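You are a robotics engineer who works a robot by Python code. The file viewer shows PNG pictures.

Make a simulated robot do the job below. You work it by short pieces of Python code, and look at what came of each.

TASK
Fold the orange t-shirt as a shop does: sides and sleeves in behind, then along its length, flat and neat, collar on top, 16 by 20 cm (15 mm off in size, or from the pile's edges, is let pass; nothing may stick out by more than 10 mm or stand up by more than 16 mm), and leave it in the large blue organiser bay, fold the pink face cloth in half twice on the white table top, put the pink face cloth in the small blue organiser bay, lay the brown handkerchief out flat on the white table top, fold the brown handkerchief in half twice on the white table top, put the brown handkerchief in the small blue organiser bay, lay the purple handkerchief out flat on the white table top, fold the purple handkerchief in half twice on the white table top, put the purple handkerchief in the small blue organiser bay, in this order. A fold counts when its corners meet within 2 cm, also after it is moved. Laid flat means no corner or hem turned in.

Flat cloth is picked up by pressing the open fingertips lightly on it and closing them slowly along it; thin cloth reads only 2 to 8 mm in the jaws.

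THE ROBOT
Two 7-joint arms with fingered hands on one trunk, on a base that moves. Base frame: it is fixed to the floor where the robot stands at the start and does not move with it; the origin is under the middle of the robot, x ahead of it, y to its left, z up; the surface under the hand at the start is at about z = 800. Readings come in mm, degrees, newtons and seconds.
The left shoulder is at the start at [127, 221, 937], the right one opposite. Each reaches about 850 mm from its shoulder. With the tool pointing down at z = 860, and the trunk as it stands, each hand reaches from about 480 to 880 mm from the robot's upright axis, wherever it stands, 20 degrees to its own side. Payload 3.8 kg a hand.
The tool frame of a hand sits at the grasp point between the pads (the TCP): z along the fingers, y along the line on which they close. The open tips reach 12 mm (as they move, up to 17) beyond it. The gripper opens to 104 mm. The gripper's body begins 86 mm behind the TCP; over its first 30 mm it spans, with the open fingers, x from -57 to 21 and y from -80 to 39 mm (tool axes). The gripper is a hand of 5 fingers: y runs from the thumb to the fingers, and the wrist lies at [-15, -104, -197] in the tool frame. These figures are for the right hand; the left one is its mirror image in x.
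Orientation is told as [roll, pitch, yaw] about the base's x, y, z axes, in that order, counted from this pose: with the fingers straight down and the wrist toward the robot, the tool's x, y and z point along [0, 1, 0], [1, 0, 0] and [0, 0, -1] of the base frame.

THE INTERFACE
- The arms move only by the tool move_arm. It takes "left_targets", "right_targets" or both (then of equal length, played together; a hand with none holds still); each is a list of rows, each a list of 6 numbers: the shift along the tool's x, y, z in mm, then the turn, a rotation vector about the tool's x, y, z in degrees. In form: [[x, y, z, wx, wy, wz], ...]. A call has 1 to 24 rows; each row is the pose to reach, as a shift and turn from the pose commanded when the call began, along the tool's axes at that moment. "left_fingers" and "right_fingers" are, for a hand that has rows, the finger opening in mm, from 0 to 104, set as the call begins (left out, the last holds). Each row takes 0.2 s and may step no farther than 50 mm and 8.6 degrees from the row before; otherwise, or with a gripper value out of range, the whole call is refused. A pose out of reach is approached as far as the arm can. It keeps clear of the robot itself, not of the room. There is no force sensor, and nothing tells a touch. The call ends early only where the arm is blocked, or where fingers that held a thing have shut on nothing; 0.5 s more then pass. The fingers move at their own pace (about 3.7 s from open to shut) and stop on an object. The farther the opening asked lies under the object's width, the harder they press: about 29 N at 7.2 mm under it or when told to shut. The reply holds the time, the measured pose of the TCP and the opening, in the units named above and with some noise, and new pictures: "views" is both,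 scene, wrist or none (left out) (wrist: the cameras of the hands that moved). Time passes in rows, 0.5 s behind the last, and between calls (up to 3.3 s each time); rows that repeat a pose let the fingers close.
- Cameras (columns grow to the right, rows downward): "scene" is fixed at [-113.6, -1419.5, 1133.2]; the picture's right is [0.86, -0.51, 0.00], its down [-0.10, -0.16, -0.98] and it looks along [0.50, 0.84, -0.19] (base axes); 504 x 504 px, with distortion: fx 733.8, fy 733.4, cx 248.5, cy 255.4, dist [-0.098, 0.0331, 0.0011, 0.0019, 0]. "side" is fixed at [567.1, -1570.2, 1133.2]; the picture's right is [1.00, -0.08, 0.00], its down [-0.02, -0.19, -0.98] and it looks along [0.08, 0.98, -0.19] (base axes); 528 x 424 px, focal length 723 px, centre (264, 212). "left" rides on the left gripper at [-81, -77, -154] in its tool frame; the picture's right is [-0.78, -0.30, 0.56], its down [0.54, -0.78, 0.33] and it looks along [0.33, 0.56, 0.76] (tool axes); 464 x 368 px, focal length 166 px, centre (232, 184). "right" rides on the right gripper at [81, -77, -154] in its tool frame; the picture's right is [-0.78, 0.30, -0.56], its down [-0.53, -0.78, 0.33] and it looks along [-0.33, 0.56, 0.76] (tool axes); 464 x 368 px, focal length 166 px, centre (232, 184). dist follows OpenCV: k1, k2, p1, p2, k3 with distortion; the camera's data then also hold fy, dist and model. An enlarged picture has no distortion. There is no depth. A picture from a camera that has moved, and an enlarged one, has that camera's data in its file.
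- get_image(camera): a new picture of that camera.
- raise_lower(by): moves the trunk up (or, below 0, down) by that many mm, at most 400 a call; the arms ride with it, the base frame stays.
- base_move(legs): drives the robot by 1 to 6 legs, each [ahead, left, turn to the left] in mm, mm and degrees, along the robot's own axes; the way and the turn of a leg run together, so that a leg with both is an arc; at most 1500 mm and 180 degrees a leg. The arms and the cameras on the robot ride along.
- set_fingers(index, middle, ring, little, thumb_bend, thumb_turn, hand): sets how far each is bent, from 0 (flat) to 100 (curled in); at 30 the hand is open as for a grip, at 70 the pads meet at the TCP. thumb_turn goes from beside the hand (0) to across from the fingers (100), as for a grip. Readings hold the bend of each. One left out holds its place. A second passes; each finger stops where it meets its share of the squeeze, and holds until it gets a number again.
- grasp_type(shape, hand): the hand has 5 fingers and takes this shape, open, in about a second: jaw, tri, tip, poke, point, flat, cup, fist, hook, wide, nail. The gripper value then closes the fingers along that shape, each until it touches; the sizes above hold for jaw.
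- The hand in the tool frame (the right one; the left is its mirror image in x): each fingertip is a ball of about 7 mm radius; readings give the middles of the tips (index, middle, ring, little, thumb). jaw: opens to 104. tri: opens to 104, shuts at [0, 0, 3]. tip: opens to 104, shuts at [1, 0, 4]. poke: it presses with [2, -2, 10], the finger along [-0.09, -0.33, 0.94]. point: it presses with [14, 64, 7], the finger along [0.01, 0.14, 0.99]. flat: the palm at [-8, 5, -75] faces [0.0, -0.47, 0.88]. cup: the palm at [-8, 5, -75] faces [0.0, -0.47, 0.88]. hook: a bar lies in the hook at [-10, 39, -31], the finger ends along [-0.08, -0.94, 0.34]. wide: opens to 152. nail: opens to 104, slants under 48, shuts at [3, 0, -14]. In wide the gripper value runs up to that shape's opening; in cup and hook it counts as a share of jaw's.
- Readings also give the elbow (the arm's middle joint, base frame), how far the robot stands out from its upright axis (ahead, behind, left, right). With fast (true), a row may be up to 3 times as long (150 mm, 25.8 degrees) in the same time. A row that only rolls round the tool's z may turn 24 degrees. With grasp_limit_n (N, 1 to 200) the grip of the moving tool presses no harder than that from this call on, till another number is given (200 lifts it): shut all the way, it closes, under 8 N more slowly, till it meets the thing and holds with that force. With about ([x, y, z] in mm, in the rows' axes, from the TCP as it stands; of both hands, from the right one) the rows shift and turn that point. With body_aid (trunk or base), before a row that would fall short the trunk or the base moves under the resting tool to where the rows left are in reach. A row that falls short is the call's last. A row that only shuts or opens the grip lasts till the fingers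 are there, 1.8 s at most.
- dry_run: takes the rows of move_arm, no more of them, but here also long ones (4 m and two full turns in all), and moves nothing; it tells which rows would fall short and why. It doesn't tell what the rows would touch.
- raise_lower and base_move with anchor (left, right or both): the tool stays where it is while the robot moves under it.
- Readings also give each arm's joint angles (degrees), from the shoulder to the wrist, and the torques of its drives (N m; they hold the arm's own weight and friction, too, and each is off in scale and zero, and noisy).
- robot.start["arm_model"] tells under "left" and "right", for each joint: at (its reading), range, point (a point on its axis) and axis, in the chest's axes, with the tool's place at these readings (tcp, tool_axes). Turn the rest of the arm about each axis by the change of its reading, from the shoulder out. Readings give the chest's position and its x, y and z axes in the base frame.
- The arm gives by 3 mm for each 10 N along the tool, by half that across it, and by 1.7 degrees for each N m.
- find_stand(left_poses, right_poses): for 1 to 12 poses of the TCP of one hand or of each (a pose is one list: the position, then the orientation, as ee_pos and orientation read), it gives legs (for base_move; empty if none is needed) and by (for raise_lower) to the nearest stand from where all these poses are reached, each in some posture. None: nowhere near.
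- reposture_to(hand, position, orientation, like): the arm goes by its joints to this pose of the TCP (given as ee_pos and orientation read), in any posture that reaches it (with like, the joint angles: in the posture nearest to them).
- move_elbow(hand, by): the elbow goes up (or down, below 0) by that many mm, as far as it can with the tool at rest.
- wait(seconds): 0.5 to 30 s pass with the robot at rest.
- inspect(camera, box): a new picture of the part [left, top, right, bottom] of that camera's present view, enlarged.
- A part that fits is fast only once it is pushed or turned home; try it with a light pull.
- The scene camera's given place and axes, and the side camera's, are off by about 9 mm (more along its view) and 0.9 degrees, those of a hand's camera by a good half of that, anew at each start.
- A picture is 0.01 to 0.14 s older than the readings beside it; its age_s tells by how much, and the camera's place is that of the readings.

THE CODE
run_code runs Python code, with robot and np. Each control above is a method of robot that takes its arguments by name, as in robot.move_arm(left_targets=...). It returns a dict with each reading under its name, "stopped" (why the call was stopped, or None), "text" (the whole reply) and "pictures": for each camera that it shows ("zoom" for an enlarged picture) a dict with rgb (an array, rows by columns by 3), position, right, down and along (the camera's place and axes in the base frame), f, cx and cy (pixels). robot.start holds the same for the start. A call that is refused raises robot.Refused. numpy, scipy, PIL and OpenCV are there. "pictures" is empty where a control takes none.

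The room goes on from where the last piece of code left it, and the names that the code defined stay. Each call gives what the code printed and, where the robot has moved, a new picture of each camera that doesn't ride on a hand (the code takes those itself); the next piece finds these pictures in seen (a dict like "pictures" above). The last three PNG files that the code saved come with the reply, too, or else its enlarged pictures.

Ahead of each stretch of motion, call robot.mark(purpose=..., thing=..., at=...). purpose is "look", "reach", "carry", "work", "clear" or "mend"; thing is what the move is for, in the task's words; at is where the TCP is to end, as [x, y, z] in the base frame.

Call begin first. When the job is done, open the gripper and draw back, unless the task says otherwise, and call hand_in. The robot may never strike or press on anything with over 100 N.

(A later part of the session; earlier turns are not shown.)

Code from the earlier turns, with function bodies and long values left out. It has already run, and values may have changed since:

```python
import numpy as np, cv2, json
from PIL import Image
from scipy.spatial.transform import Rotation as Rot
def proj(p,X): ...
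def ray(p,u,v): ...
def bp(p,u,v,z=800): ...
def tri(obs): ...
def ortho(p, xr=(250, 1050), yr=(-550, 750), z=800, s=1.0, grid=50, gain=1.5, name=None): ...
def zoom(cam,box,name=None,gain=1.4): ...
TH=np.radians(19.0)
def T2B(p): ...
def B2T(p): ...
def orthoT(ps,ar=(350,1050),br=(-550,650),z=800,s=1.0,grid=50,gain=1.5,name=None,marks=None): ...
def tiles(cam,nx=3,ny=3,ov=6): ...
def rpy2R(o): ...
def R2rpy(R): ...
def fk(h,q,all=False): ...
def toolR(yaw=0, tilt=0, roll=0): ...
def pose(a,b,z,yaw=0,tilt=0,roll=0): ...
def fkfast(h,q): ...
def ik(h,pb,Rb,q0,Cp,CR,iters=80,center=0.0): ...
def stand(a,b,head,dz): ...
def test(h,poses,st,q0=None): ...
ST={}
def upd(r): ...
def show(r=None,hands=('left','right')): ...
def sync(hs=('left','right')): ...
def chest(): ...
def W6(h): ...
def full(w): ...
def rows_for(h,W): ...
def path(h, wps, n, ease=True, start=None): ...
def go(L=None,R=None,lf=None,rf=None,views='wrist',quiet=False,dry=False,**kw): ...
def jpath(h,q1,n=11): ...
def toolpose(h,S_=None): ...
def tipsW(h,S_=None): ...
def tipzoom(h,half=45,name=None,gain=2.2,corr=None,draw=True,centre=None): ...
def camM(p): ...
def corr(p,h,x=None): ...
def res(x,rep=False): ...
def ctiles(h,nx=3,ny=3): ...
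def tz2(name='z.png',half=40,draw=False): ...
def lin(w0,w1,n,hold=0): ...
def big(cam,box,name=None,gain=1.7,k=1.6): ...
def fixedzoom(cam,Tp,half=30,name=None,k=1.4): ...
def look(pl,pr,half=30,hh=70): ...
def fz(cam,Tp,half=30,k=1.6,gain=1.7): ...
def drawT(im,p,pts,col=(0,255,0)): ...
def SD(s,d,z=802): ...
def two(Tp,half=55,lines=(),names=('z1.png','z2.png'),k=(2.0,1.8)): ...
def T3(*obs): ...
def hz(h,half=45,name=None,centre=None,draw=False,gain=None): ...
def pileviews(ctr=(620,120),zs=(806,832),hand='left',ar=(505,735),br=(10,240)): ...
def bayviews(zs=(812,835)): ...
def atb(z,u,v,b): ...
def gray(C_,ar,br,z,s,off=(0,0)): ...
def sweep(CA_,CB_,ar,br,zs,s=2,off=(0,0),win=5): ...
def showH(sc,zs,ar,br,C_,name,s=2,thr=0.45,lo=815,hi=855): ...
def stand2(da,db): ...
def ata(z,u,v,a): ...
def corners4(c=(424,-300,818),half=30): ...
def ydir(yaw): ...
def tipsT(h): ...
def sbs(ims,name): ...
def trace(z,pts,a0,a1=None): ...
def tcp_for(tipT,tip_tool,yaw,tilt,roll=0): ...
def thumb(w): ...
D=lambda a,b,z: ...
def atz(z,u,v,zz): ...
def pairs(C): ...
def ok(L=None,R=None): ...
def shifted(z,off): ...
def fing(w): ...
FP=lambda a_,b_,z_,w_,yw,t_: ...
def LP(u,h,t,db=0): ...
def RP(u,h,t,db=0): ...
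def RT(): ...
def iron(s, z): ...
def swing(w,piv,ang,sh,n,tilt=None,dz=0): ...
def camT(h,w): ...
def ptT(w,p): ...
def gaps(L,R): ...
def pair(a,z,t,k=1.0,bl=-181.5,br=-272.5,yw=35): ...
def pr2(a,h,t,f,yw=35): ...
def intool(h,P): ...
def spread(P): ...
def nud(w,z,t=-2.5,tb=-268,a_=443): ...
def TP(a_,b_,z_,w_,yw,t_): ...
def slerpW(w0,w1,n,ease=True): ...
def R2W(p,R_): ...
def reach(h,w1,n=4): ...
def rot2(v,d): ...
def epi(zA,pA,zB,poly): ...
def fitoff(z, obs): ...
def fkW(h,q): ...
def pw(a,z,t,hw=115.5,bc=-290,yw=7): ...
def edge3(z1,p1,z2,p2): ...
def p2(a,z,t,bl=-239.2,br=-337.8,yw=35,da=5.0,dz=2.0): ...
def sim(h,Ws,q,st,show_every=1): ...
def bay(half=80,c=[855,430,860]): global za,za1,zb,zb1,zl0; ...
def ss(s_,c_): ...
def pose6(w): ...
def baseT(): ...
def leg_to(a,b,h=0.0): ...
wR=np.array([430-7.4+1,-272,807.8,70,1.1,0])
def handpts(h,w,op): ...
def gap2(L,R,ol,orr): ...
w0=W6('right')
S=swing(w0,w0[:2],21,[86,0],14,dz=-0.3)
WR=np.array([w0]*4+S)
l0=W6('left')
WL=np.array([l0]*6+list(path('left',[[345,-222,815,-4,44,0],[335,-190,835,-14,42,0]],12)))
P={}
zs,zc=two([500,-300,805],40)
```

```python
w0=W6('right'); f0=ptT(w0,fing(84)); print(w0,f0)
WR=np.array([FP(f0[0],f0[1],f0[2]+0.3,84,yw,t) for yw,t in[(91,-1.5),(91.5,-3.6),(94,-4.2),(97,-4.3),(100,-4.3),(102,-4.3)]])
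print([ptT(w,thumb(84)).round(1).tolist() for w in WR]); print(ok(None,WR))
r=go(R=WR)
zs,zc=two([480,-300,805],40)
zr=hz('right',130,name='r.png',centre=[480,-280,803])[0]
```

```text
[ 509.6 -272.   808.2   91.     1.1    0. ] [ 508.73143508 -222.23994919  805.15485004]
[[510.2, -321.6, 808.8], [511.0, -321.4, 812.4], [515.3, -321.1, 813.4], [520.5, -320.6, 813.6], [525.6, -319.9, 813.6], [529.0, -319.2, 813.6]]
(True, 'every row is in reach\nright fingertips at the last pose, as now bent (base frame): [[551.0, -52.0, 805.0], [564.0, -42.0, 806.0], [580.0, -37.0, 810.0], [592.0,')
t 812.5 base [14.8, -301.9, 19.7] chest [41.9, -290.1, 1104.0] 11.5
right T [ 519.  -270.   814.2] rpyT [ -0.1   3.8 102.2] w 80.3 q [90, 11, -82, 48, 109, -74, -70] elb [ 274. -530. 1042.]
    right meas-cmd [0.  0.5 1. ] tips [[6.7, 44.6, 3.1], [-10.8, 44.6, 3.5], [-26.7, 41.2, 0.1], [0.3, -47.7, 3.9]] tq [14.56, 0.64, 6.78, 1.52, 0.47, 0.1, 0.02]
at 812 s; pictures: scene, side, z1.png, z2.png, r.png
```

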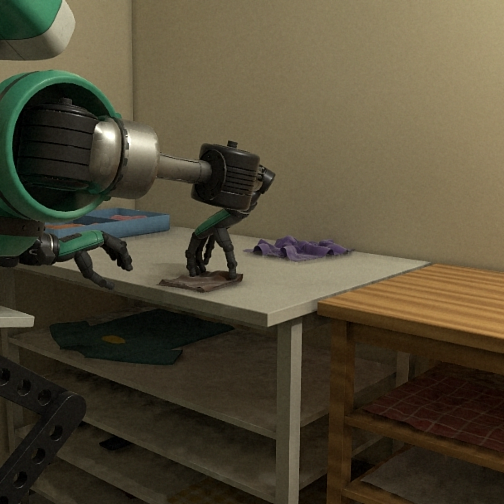

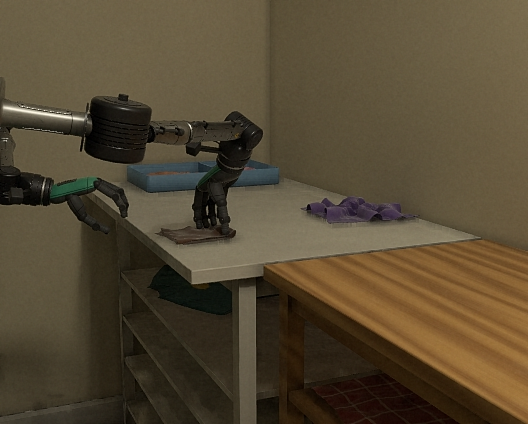

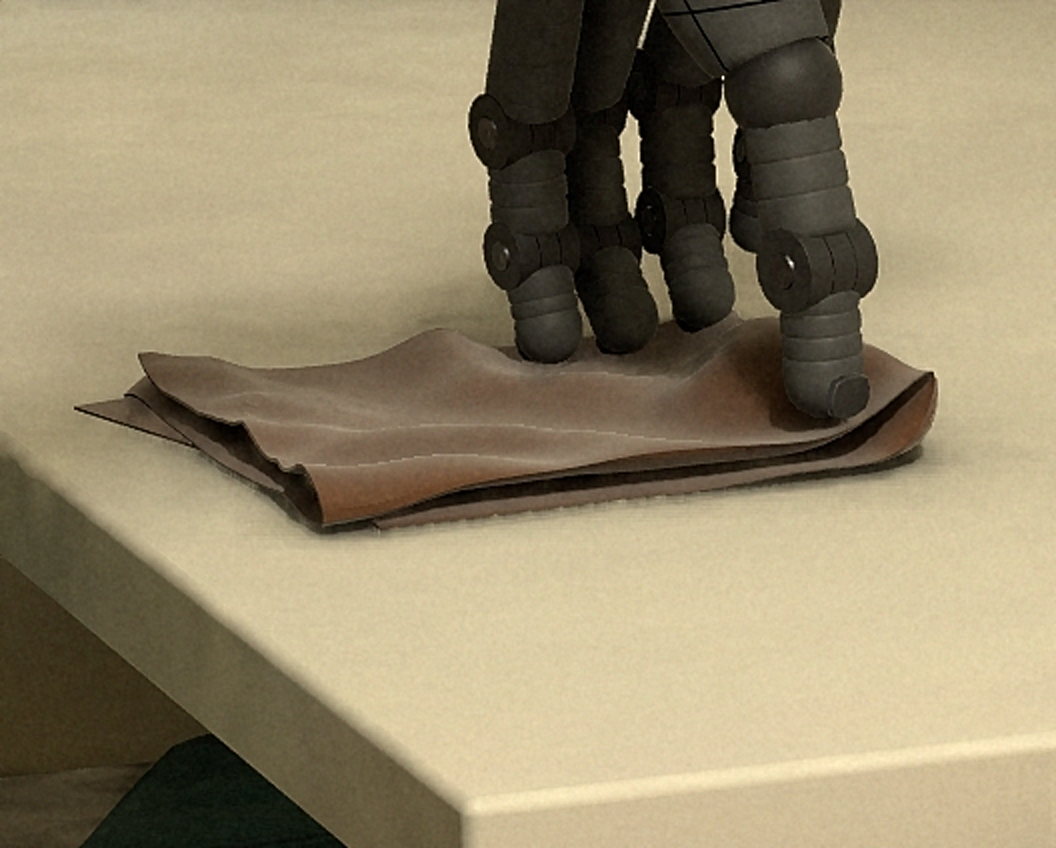

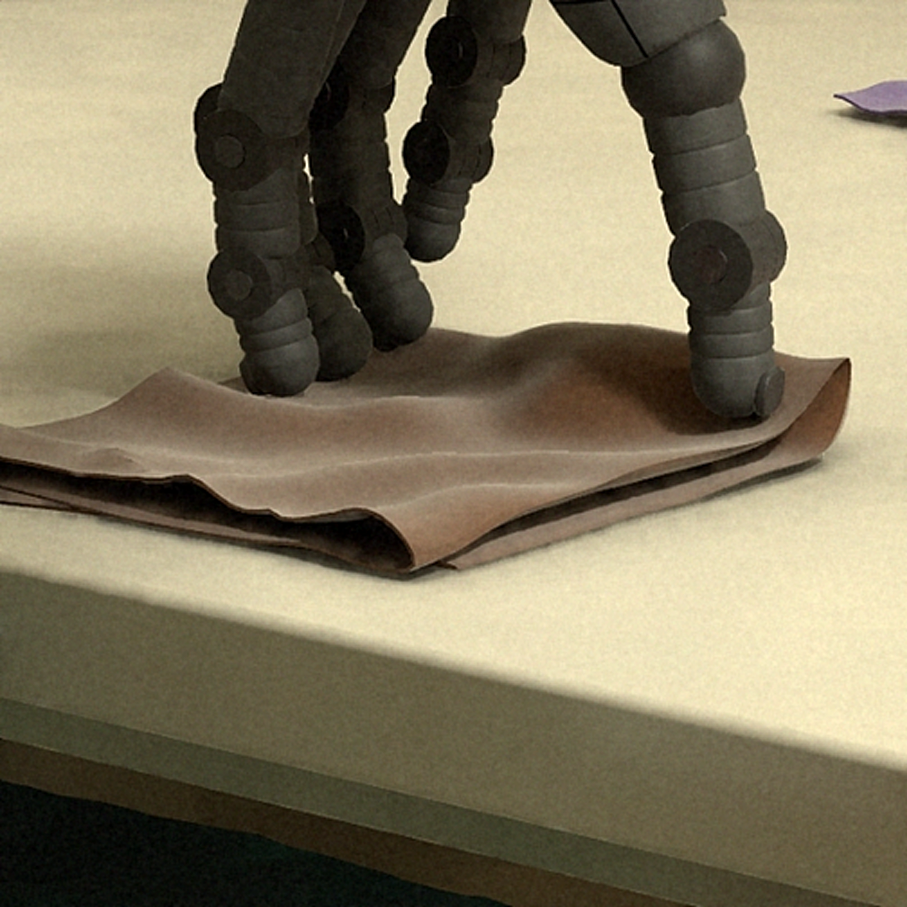

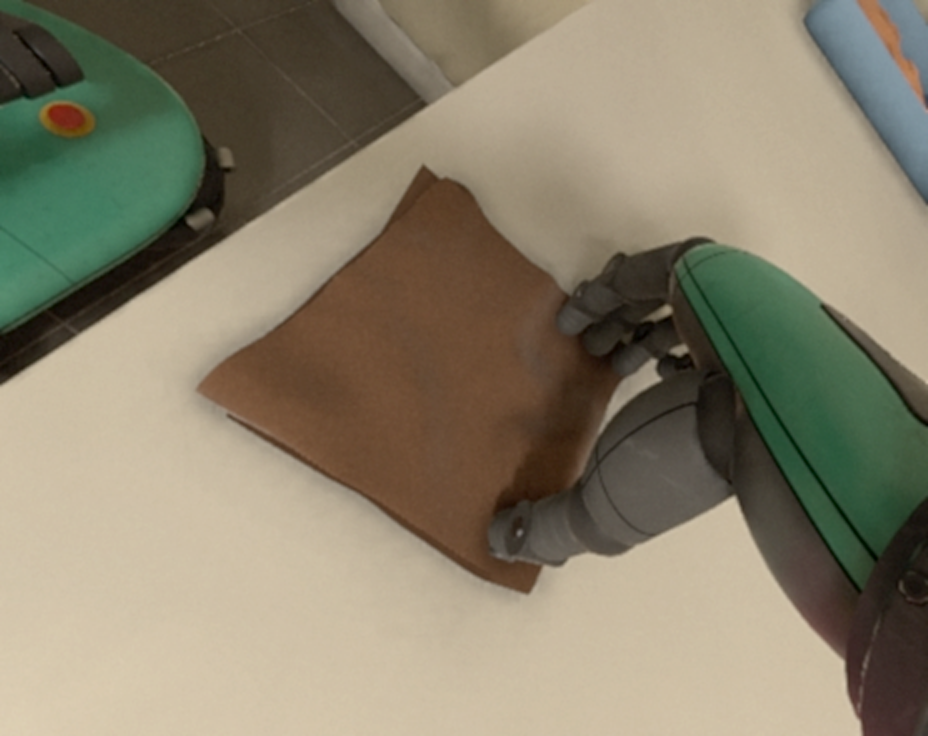

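```python
W1=[FP(f0[0],f0[1],f0[2]+0.3,84,yw,t) for yw,t in[(104.5,-3.5),(107,-1.5),(108,0.9)]]
print([ptT(w,thumb(84)).round(1).tolist() for w in W1])
W2=path('right',[FP(512,-228,826,84,104,-1),FP(520,-255,832,84,96,-3),FP(527,-277,823,84,92,-4),FP(531,-279,806.2,84,92,-4)],11,start=W1[-1])
WR=np.vstack([W1,W2]); print(ptT(WR[-1],[-11,49,4]).round(1),ptT(WR[-1],[-28,49,0]).round(1)); print(ok(None,WR))
r=go(R=WR)
zs,zc=two([480,-300,805],42)
zr=hz('right',130,name='r.png',centre=[480,-280,803])[0]
```

```text
[[533.3, -318.3, 812.2], [537.5, -317.3, 808.8], [539.2, -316.9, 804.6]]
[ 542.  -279.3  806.2] [ 559.  -278.4  810.2]
(True, 'every row is in reach\nright fingertips at the last pose, as now bent (base frame): [[589.0, -97.0, 807.0], [605.0, -91.0, 807.0], [621.0, -89.0, 811.0], [634.0,')
t 815.7 base [14.8, -301.9, 19.7] chest [42.2, -290.0, 1104.3] 11.5
right T [ 532.6 -327.2  813.8] rpyT [ 0.1  3.9 91.9] w 81.8 q [90, 21, -82, 55, 108, -70, -63] elb [ 266. -581. 1043.]
    right meas-cmd [-0.1  1.1  0.1] tips [[6.1, 49.2, 3.5], [-10.9, 48.9, 4.0], [-27.3, 49.9, 0.8], [0.4, -49.7, 3.3]] tq [15.62, 1.56, 9.06, 2.15, 0.8, 0.46, 0.09]
at 816 s; pictures: scene, side, z1.png, z2.png, r.png
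```

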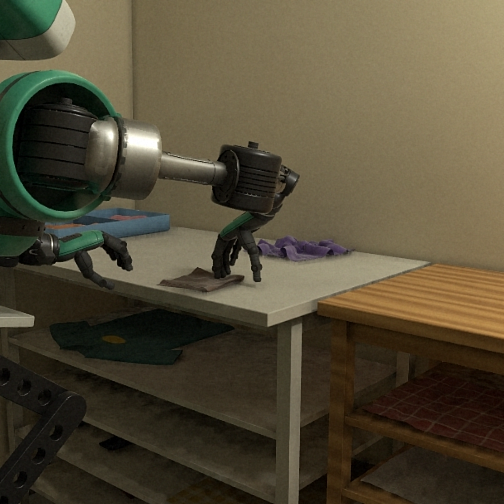

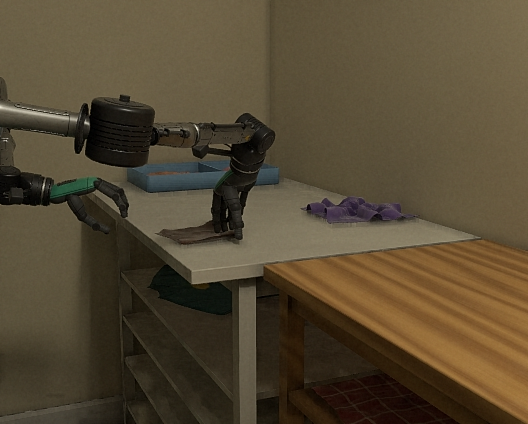

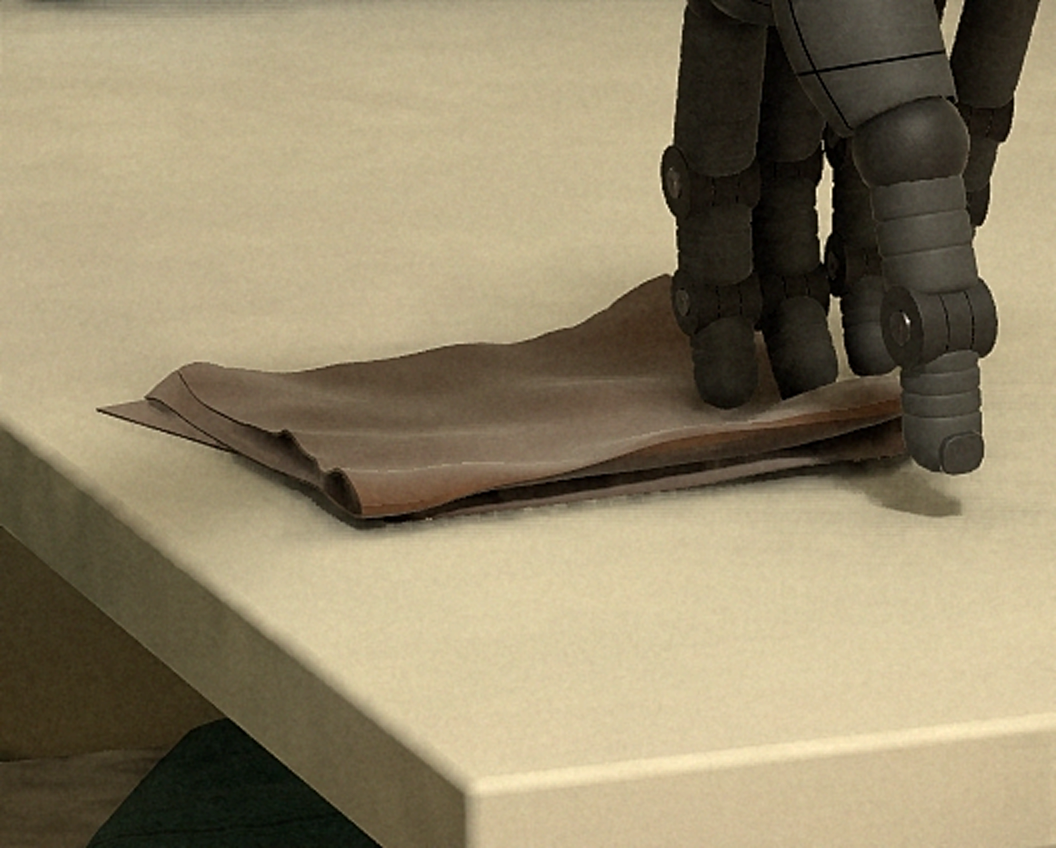

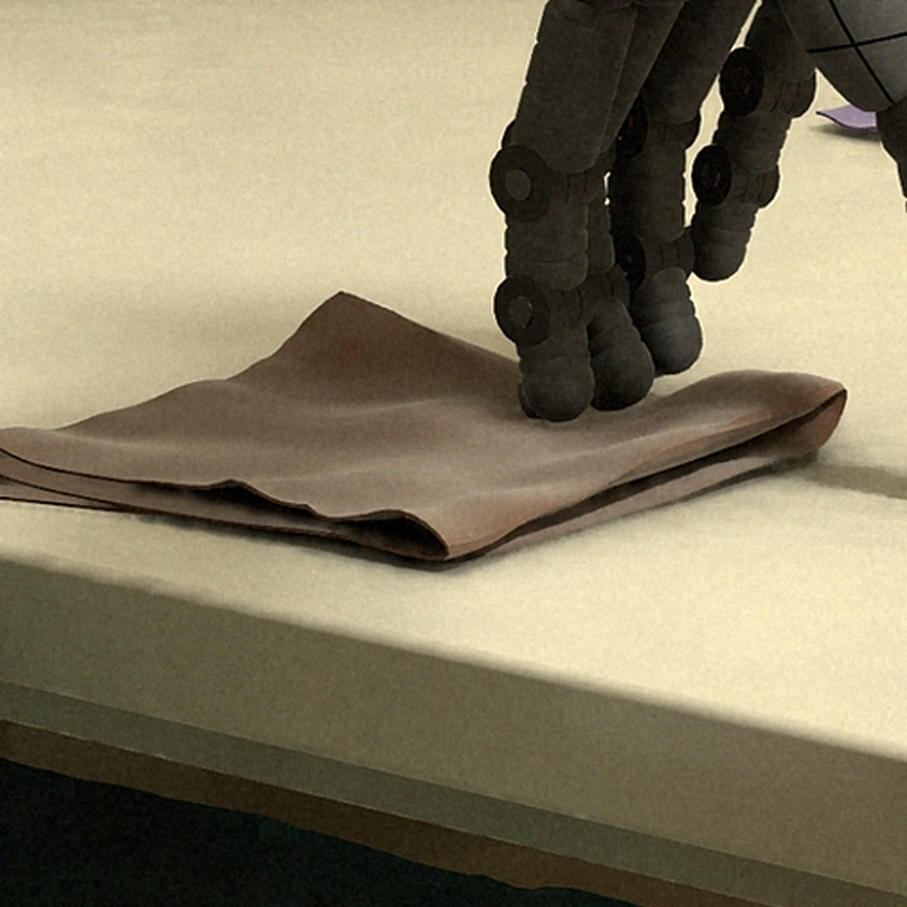

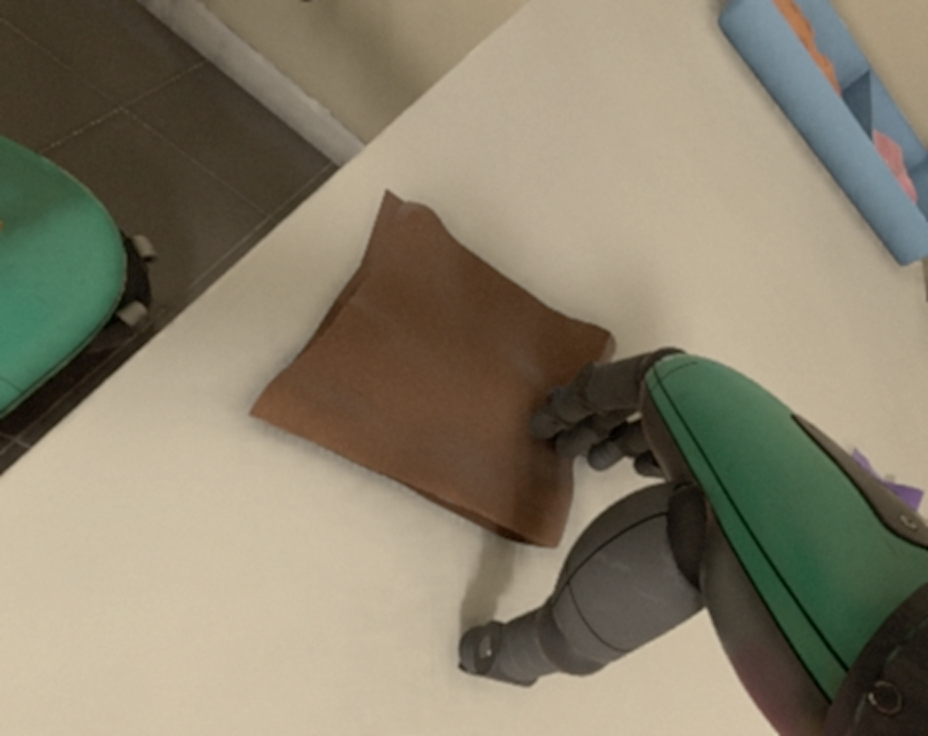

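```python
tr=ctiles('right'); tl=ctiles('left')
pr=robot.get_image(camera='right')['pictures']['right']; pl=robot.get_image(camera='left')['pictures']['left']
Image.fromarray(np.clip(cv2.resize(pr['rgb'],None,fx=2,fy=2,interpolation=cv2.INTER_CUBIC)*2.2,0,255).astype(np.uint8)).save('r.png')
Image.fromarray(np.clip(cv2.resize(pl['rgb'],None,fx=2,fy=2,interpolation=cv2.INTER_CUBIC)*2.7,0,255).astype(np.uint8)).save('l.png')
orthoT(tr,(-400,600),(-800,300),z=100,s=0.9,grid=100,gain=3,name='o.png');print(baseT())
```

```text
(np.float64(-84.29535091174571), np.float64(-290.27046665939963), np.float64(0.6999999999999993))
at 816 s; pictures: r.png, l.png, o.png
```

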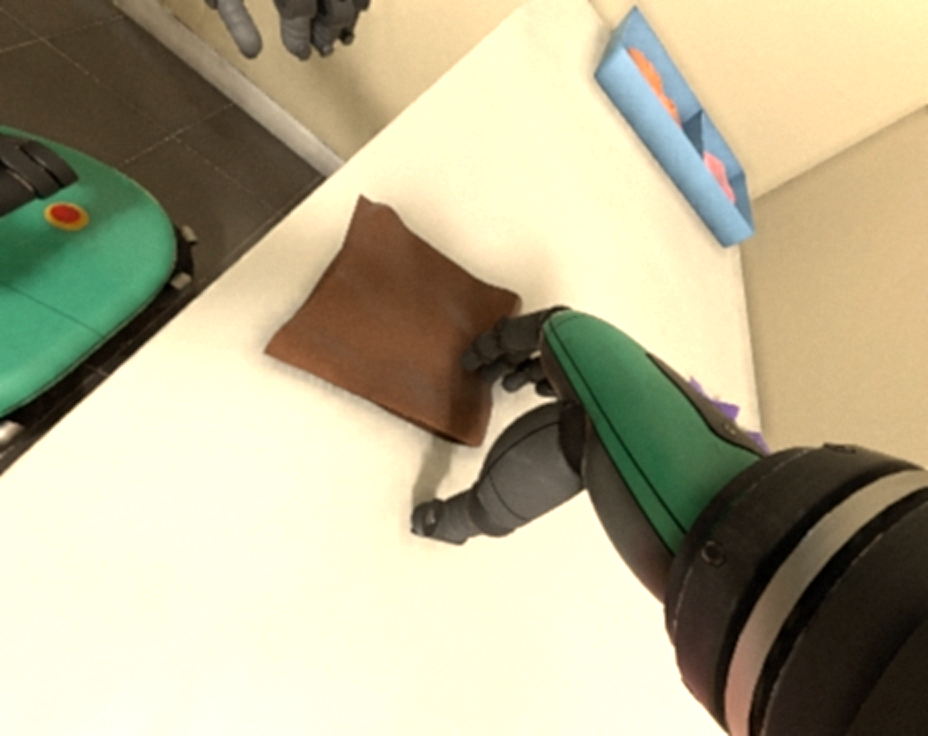

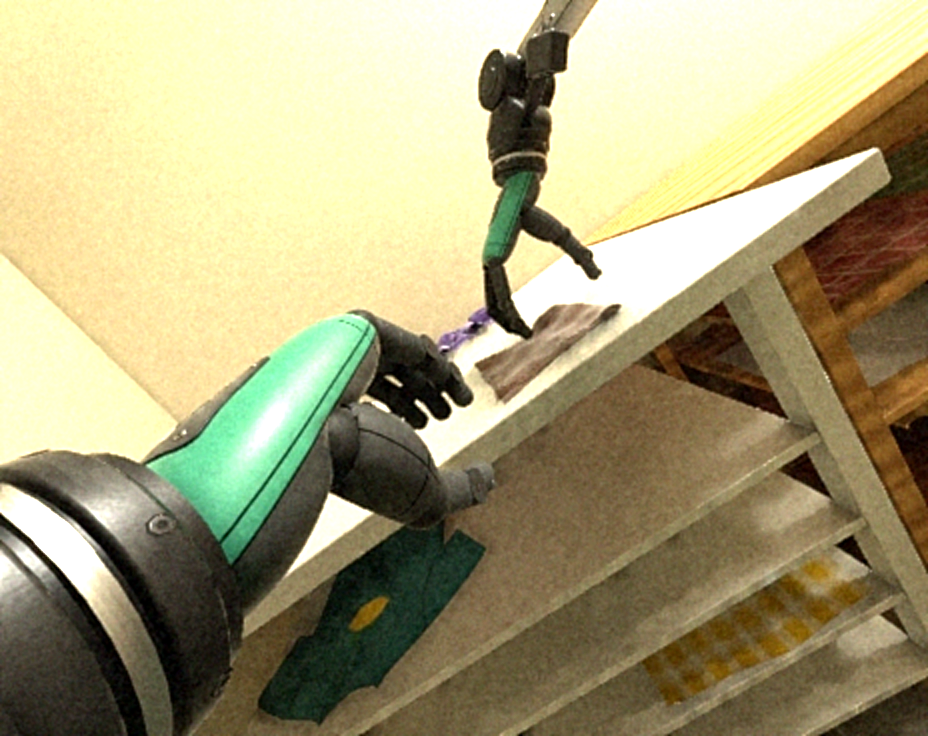

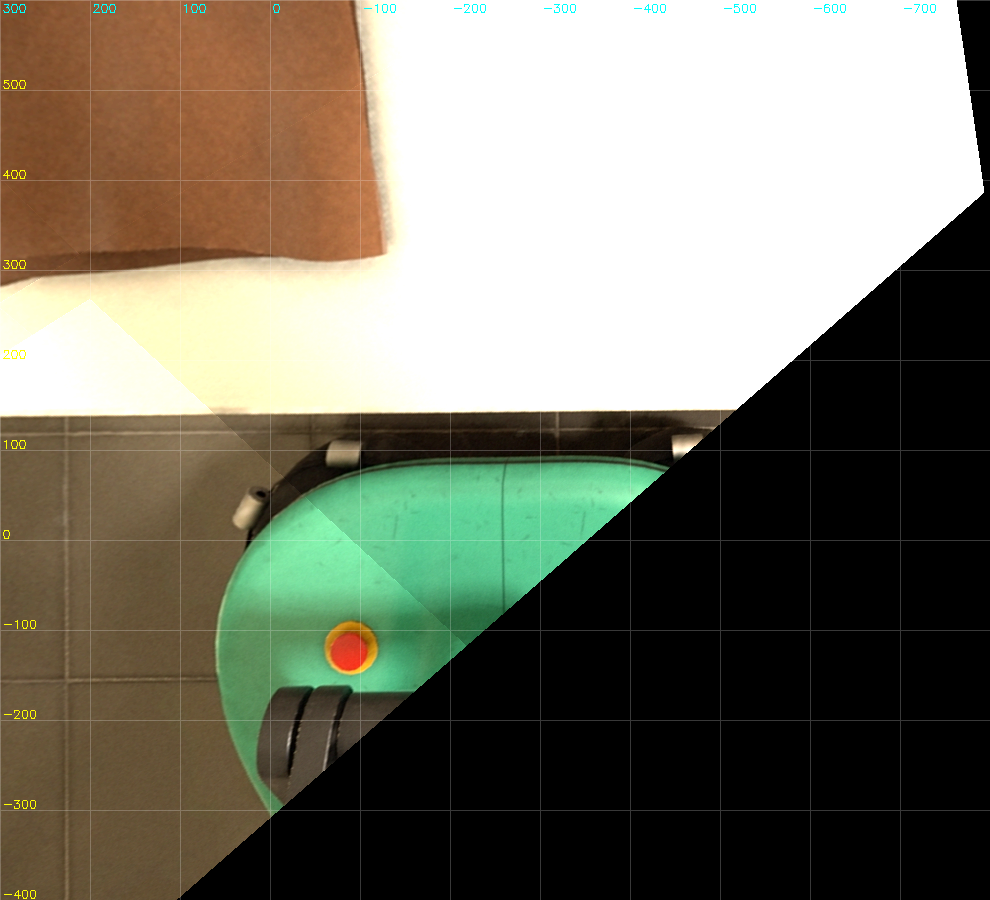

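```python
plc=corr(pl,'left'); sd=corr(robot.get_image(camera='side')['pictures']['side'],'side'); sc=corr(robot.get_image(camera='scene')['pictures']['scene'],'scene')
def plane_from(p,u0,v0,u1,v1):
    def ray(u,v):
        d=np.array(p['along'])+(u-p['cx'])/p['f']*np.array(p['right'])+(v-p['cy'])/p['f']*np.array(p['down']); return d/np.linalg.norm(d)
    n=np.cross(ray(u0,v0),ray(u1,v1)); n/=np.linalg.norm(n); return B2T(n)-B2T([0,0,0]),B2T(p['position'])
# front-right leg's front-right upright edge, seen from side and left hand
n1,c1=plane_from(sd,239,290,241,420); n2,c2=plane_from(plc,745/2,285/2,926/2,655/2)
A=np.array([n1[:2],n2[:2]]); 
for z in(750,300):
    print(z,np.linalg.solve(A,[n1@c1-n1[2]*z,n2@c2-n2[2]*z]))
print(T3((sd,239,283),(sc,291,320)))
# shelf front edges (lines along b): left hand view vs side view
for nm,a_,b_ in[('shelf1',(sd,121,272,232,397),(plc,812/2,428/2,305/2,735/2)),('shelf2',(sd,122,316,204,423),(plc,858/2,515/2,500/2,735/2)),('shelf3',(sd,124,357,170,423),(plc,898/2,590/2,668/2,735/2))]:
    n1,c1=plane_from(*a_); n2,c2=plane_from(*b_)
    A=np.array([n1[[0,2]],n2[[0,2]]]); print(nm,np.linalg.solve(A,[n1@c1-n1[1]*(-200),n2@c2-n2[1]*(-200)]).round())
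```

```text
750 [ 499.11629214 -474.83375341]
300 [ 506.30026818 -463.28315889]
[ 487.4 -505.1  760.7] [array([ 0., -1.]), array([0.1, 1. ])]
[ 487.42350046 -505.11930249  760.65901868]
shelf1 [374. 674.]
shelf2 [221. 808.]
shelf3 [426. 374.]
at 816 s; pictures: none, as the robot has not moved
```

```python
print('at a0=100,b0=-11')
for nm,s,c in[('knee1',(79,280),(77,340)),('knee2',(85,390),(82,458)),('plate',(31,210),(37,271))]:
    print(nm,end=' '); T3((sd,*s),(sc,*c))
# chest model from two known trunk heights
def chest_at(a0,b0,h,cz):
    t=(cz-953.2)/(1105-953.2); fx=90.5+t*(28.0-90.5); pit=np.radians(24.5+t*(11.45-24.5))
    Rz=Rot.from_euler('z',np.degrees(TH)+h,degrees=True).as_matrix()
    return T2B([a0,b0,0])+Rz@np.array([fx,0,cz]),Rz@Rot.from_euler('y',pit).as_matrix()
print(chest(),chest_at(*baseT(),1104.3))
for cz in(1105,1050,1010):
    Cp,CR=chest_at(0,0,0,cz); print(cz,B2T(Cp+CR@np.array([39.6,221,0.2])).round())
print(ST['left_joint angles'],ST['right_joint angles'])
```

```text
at a0=100,b0=-11
knee1 [ 262.2 -146.   698.3] [array([ 0. , -1.3]), array([0.1, 1.4])]
knee2 [ 263.1 -141.8  443.8] [array([ 0.1, -0.9]), array([0.1, 0.9])]
plate [ 172.3 -156.   856.6] [array([-0. ,  0.1]), array([ 0. , -0.1])]
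(array([  42.2, -290. , 1104.3]), array([[ 0.923 , -0.3359,  0.188 ],
       [ 0.3291,  0.9419,  0.0671],
       [-0.1996,  0.    ,  0.9799]])) (array([  41.43251476, -292.36417916, 1104.3       ]), array([[ 0.92253689, -0.33709526,  0.18786292],
       [ 0.33031603,  0.94147054,  0.06726466],
       [-0.199542  ,  0.        ,  0.97988927]]))
1105 [  67.  221. 1097.]
1050 [  89.  221. 1039.]
1010 [104. 221. 997.]
[83.2, 60.2, -122.1, 143.9, -38.8, -77.7, 106.4] [89.7, 20.6, -82.2, 55.4, 108.1, -69.9, -63.1]
at 816 s; pictures: none, as the robot has not moved
```

```python
orthoT(tr,(380,580),(-380,-170),z=802,s=4.5,grid=20,gain=2.0,name='o.png')
for n,s,c in[('E',(361,517),(447,557))]:
    print(n,end=' '); P[n]=T3((zs,*s),(zc,*c))
zs,zc=two([425,-230,803],25)
```

```text
E [ 429.7 -344.3  801.2] [array([-0.3, -1.9]), array([0.7, 1.8])]
at 816 s; pictures: o.png, z1.png, z2.png
```

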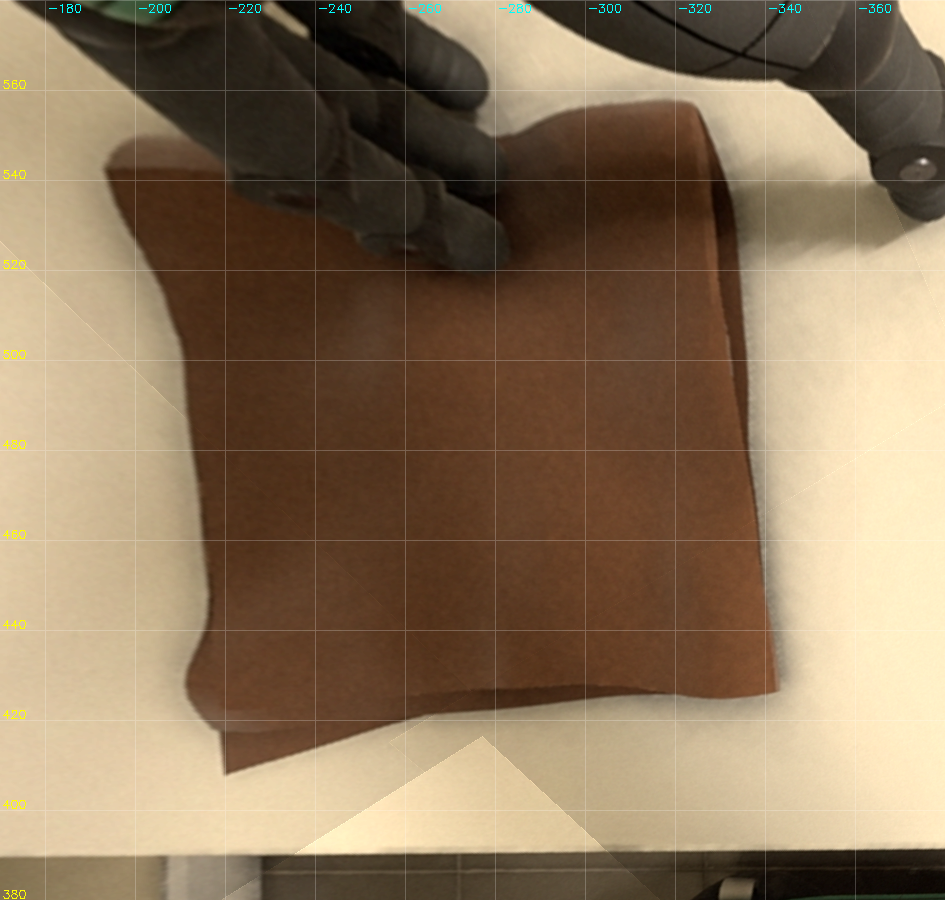

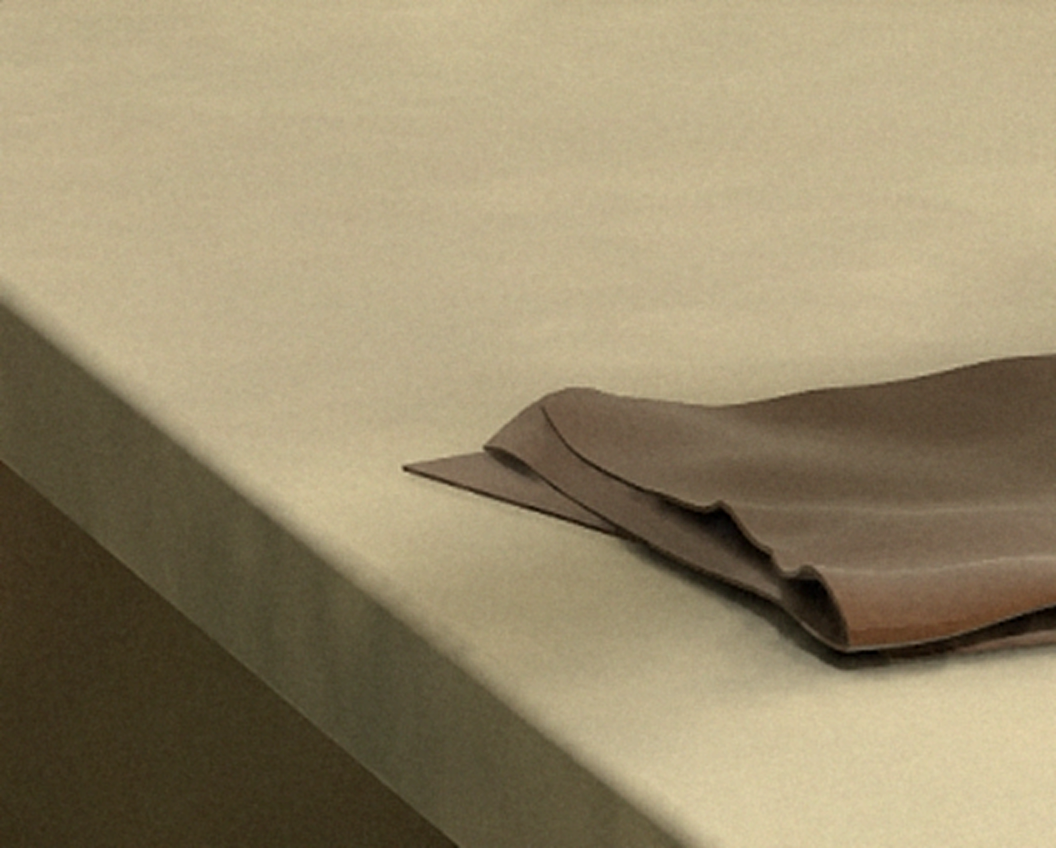

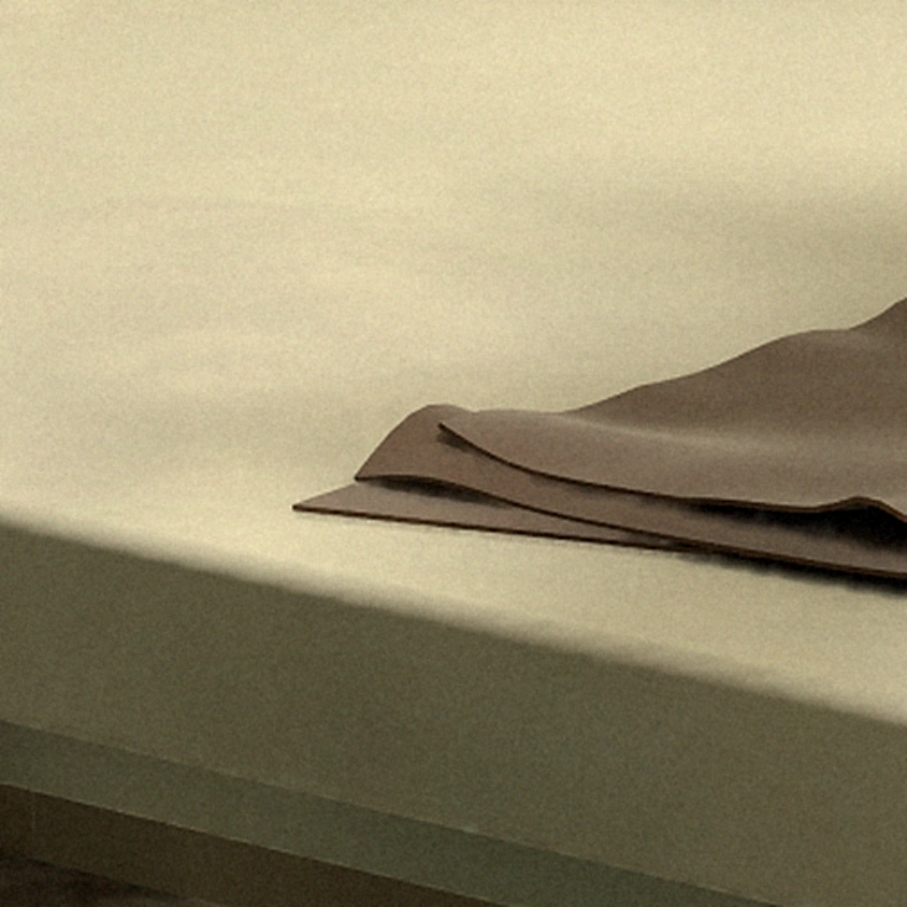

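```python
fl=[449,-232,811.0]; fr=[444.5,-324,805.8]
endL=FP(*fl,92,-35,38); endR=FP(*fr,92,35,38)
preL=FP(fl[0]-5,fl[1],fl[2]+24,92,-35,38); preR=FP(fr[0]-5,fr[1],fr[2]+24,92,35,38)
WR=path('right',[[522,-335,848,85,0,0],[450,-352,868,54,20,0],[403,-351,848,37,35,0],preR,endR],24)
l0=W6('left')
WL=np.array([l0]*6+list(path('left',[[365,-196,826,-25,40,0],preL,endL],18)))
print(ok(WL,WR)); print(gap2(WL,WR,92,92))
print([ptT(w,thumb(92))[[0,2]].round().tolist() for w in WR]); print([ptT(w,thumb(92))[[0,2]].round().tolist() for w in WL[6::2]])
```

```text
(True, 'every row is in reach\nleft fingertips at the last pose, as now bent (base frame): [[477.0, -73.0, 792.0], [481.0, -56.0, 792.0], [484.0, -41.0, 795.0], [483.0, ')
[156, 156, 157, 157, 156, 156, 153, 149, 144, 138, 132, 125, 118, 111, 103, 96, 90, 87, 85, 84, 82, 82, 82, 82]
[[532.0, 821.0], [529.0, 829.0], [525.0, 837.0], [520.0, 843.0], [514.0, 846.0], [506.0, 848.0], [496.0, 849.0], [484.0, 851.0], [472.0, 851.0], [458.0, 851.0], [445.0, 850.0], [432.0, 849.0], [420.0, 846.0], [407.0, 843.0], [394.0, 837.0], [382.0, 831.0], [373.0, 824.0], [369.0, 817.0], [369.0, 807.0], [369.0, 792.0], [370.0, 776.0], [370.0, 763.0], [372.0, 751.0], [375.0, 740.0]]
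[[301.0, 794.0], [307.0, 794.0], [316.0, 792.0], [327.0, 790.0], [340.0, 787.0], [356.0, 782.0], [369.0, 775.0], [376.0, 767.0], [379.0, 752.0]]
at 816 s; pictures: scene, side
```

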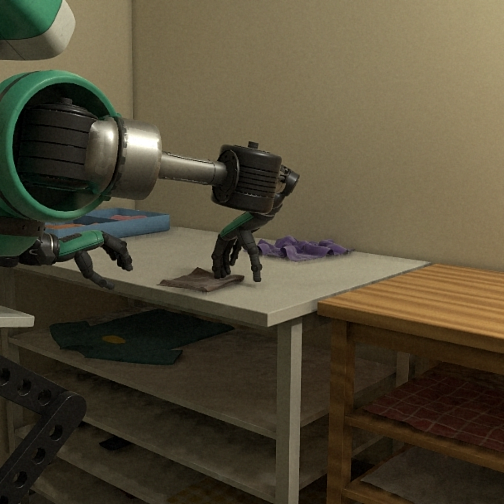

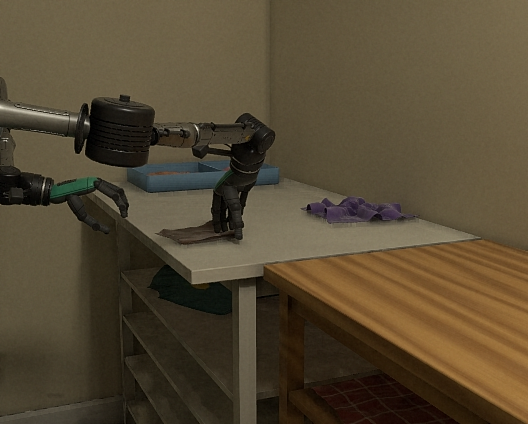

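```python
robot.mark(purpose='reach',thing='brown handkerchief',at=T2B(endL[:3]).tolist())
r=go(L=WL,R=WR,lf=92,rf=92)
zl=hz('left',110,name='l.png',centre=[430,-250,803])[0]
zr=hz('right',110,name='r.png',centre=[430,-310,803])[0]
zs,im=fz('side',[440,-290,805],42,k=2.0); Image.fromarray(im).save('z1.png')
```

```text
t 821.0 base [14.7, -301.9, 19.7] chest [40.8, -290.2, 1105.8] 11.4
left T [ 412.5 -206.7  782.2] rpyT [  0.3 -38.3 -35.2] w 93.0 q [88, 60, -119, 122, -46, -36, 120] elb [ 137.  177. 1046.]
right T [ 407.4 -348.9  777.1] rpyT [ -0.1 -38.   35.1] w 90.2 q [33, 58, -60, 123, -27, -24, 78] elb [  67. -742.  940.]
    left meas-cmd [ 0.2 -0.3  1.1] tips [[-6.6, 53.4, 4.5], [11.4, 54.0, 4.5], [26.8, 54.2, 0.9], [0.0, -54.3, 3.1]] tq [6.11, 0.66, 6.92, 1.53, -0.66, -0.27, 0.04]
    right meas-cmd [-0.4  0.7  1.2] tips [[5.9, 55.3, 2.4], [-10.4, 53.0, 4.4], [-26.5, 53.0, 0.4], [0.1, -53.3, 2.8]] tq [6.63, 4.66, 7.53, 5.38, -0.41, 0.19, 0.0]
at 821 s; pictures: scene, side, l.png, r.png, z1.png
```

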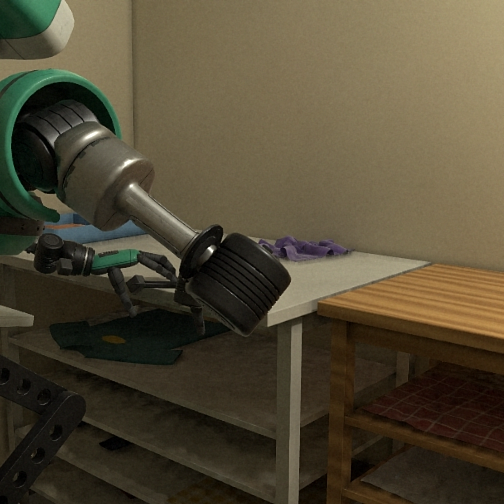

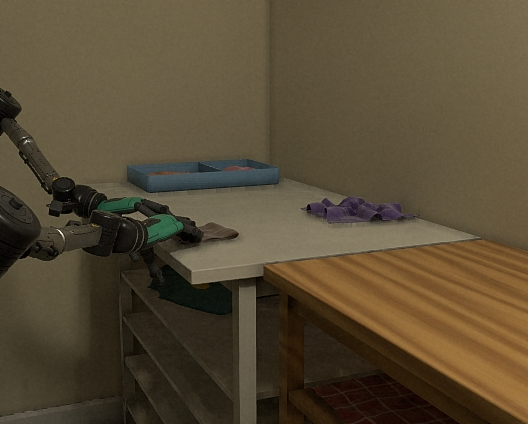

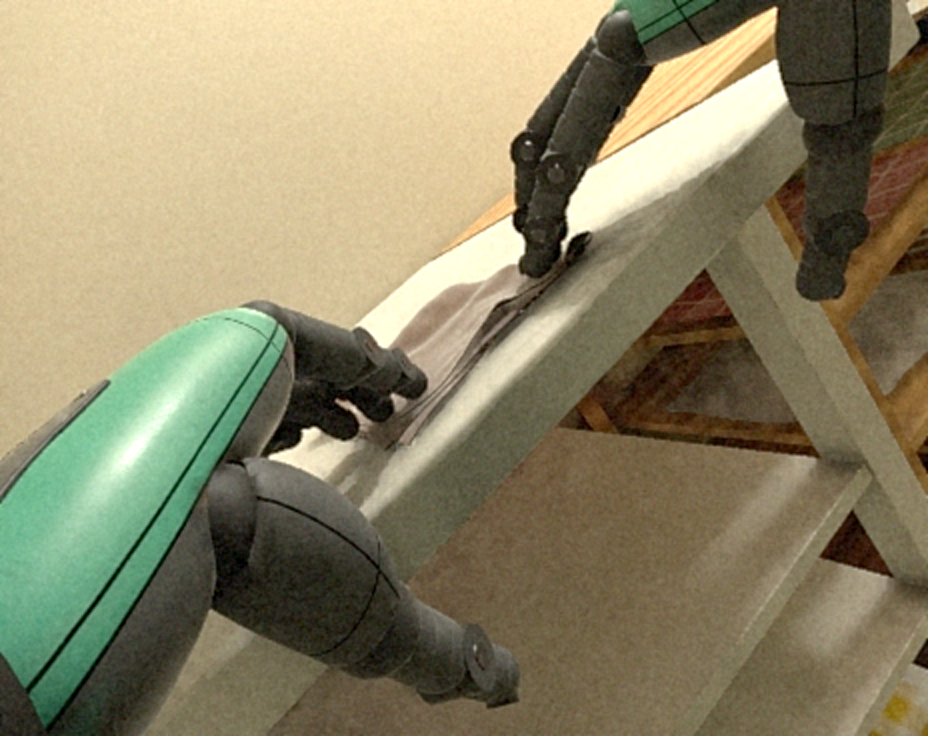

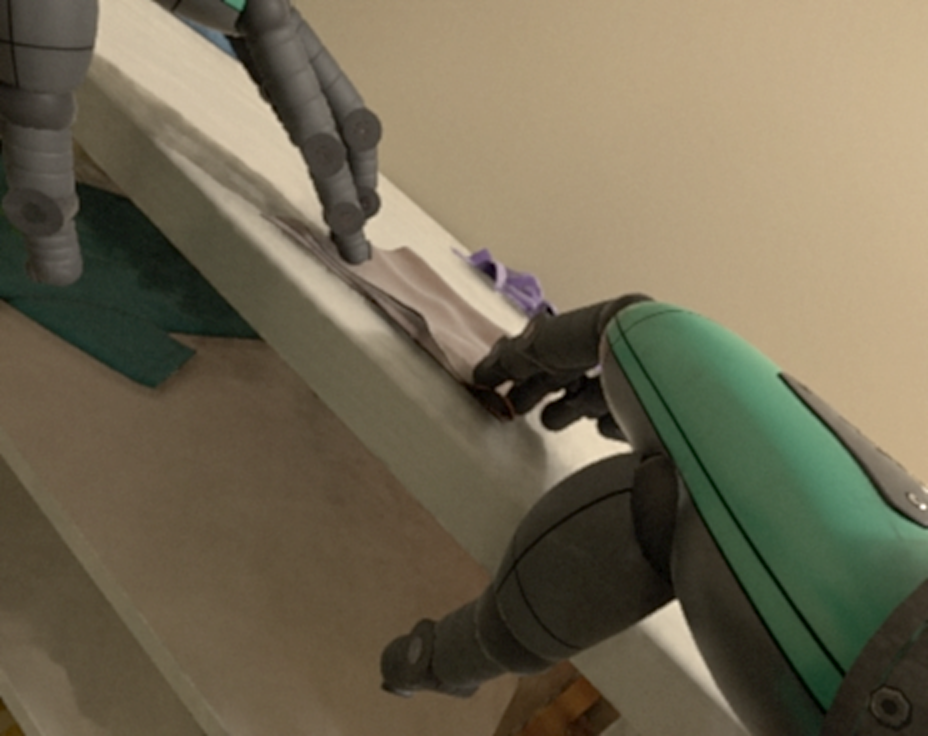

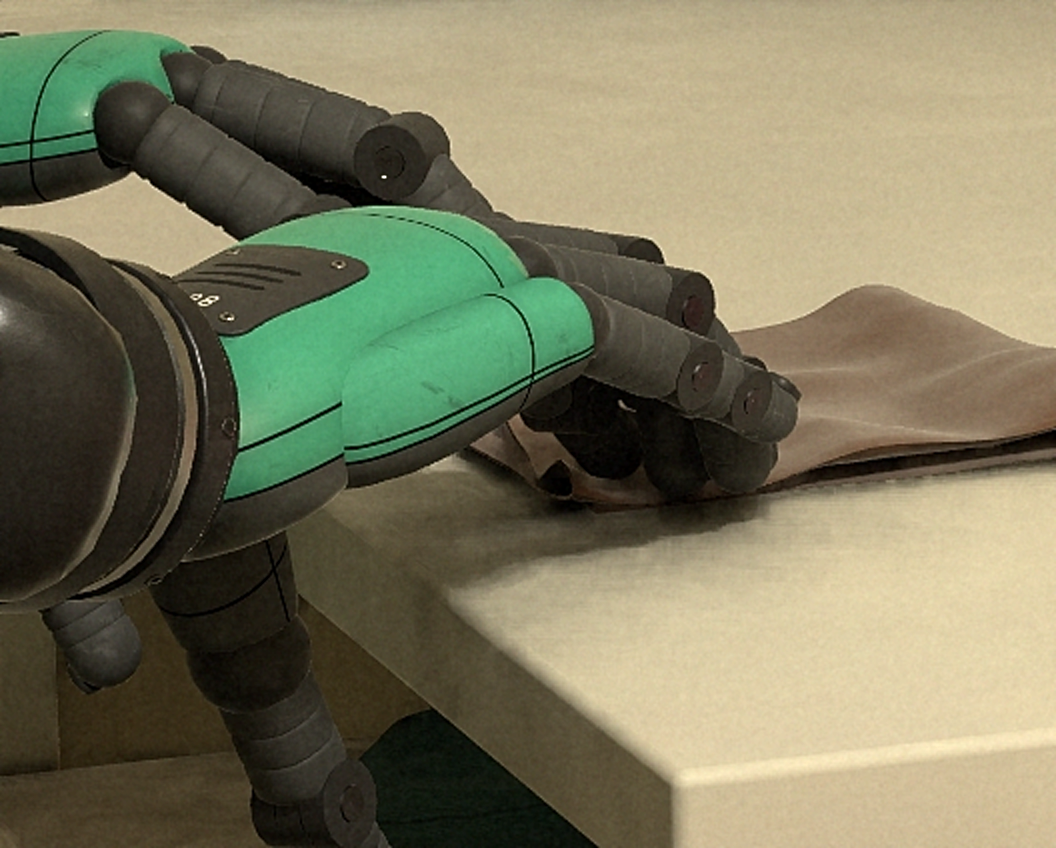

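```python
n=8; ts=0.5*np.arange(1,n+1)/n+0.25*(1-np.cos(np.pi*np.arange(1,n+1)/n))
WL=np.array([FP(449+(403-449)*t,-232,810.0,92,-35,38) for t in np.r_[0,ts]])
WR=np.array([FP(444.5+(393.5-444.5)*t,-324,806.0,92,35,38) for t in np.r_[0,ts]])
print(ok(WL,WR))
robot.mark(purpose='work',thing='brown handkerchief',at=T2B(WL[-1][:3]).tolist())
r=go(L=WL,R=WR)
zl=hz('left',70,name='l.png',centre=[390,-240,803])[0]
zr=hz('right',70,name='r.png',centre=[385,-310,798])[0]
zs,im=fz('scene',[390,-270,800],40,k=2.0); Image.fromarray(im).save('z1.png')
```

```text
(True, 'every row is in reach\nleft fingertips at the last pose, as now bent (base frame): [[456.0, -94.0, 809.0], [461.0, -78.0, 809.0], [463.0, -62.0, 812.0], [456.0, ')
t 823.1 base [14.8, -301.9, 19.7] chest [41.1, -290.3, 1105.5] 11.4
left T [ 367.3 -206.   781.9] rpyT [  0.  -38.2 -35. ] w 91.7 q [86, 65, -122, 129, -49, -40, 117] elb [ 117.  188. 1044.]
right T [ 356.9 -348.9  778.1] rpyT [  0.  -38.4  34.9] w 89.9 q [22, 62, -56, 131, -36, -28, 82] elb [  36. -754.  944.]
    left meas-cmd [1.  0.3 1.8] tips [[-6.1, 53.1, 3.9], [10.4, 53.0, 5.0], [26.8, 54.2, 0.9], [0.0, -54.3, 3.1]] tq [3.92, 1.42, 3.72, 1.9, -0.08, 0.15, -0.03]
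    right meas-cmd [0.1 0.8 2. ] tips [[6.1, 54.2, 3.7], [-10.4, 53.0, 4.4], [-26.5, 53.0, 0.4], [0.1, -53.3, 2.8]] tq [4.53, 5.88, 5.59, 6.26, -0.18, 0.14, 0.0]
at 823 s; pictures: scene, side, l.png, r.png, z1.png
```

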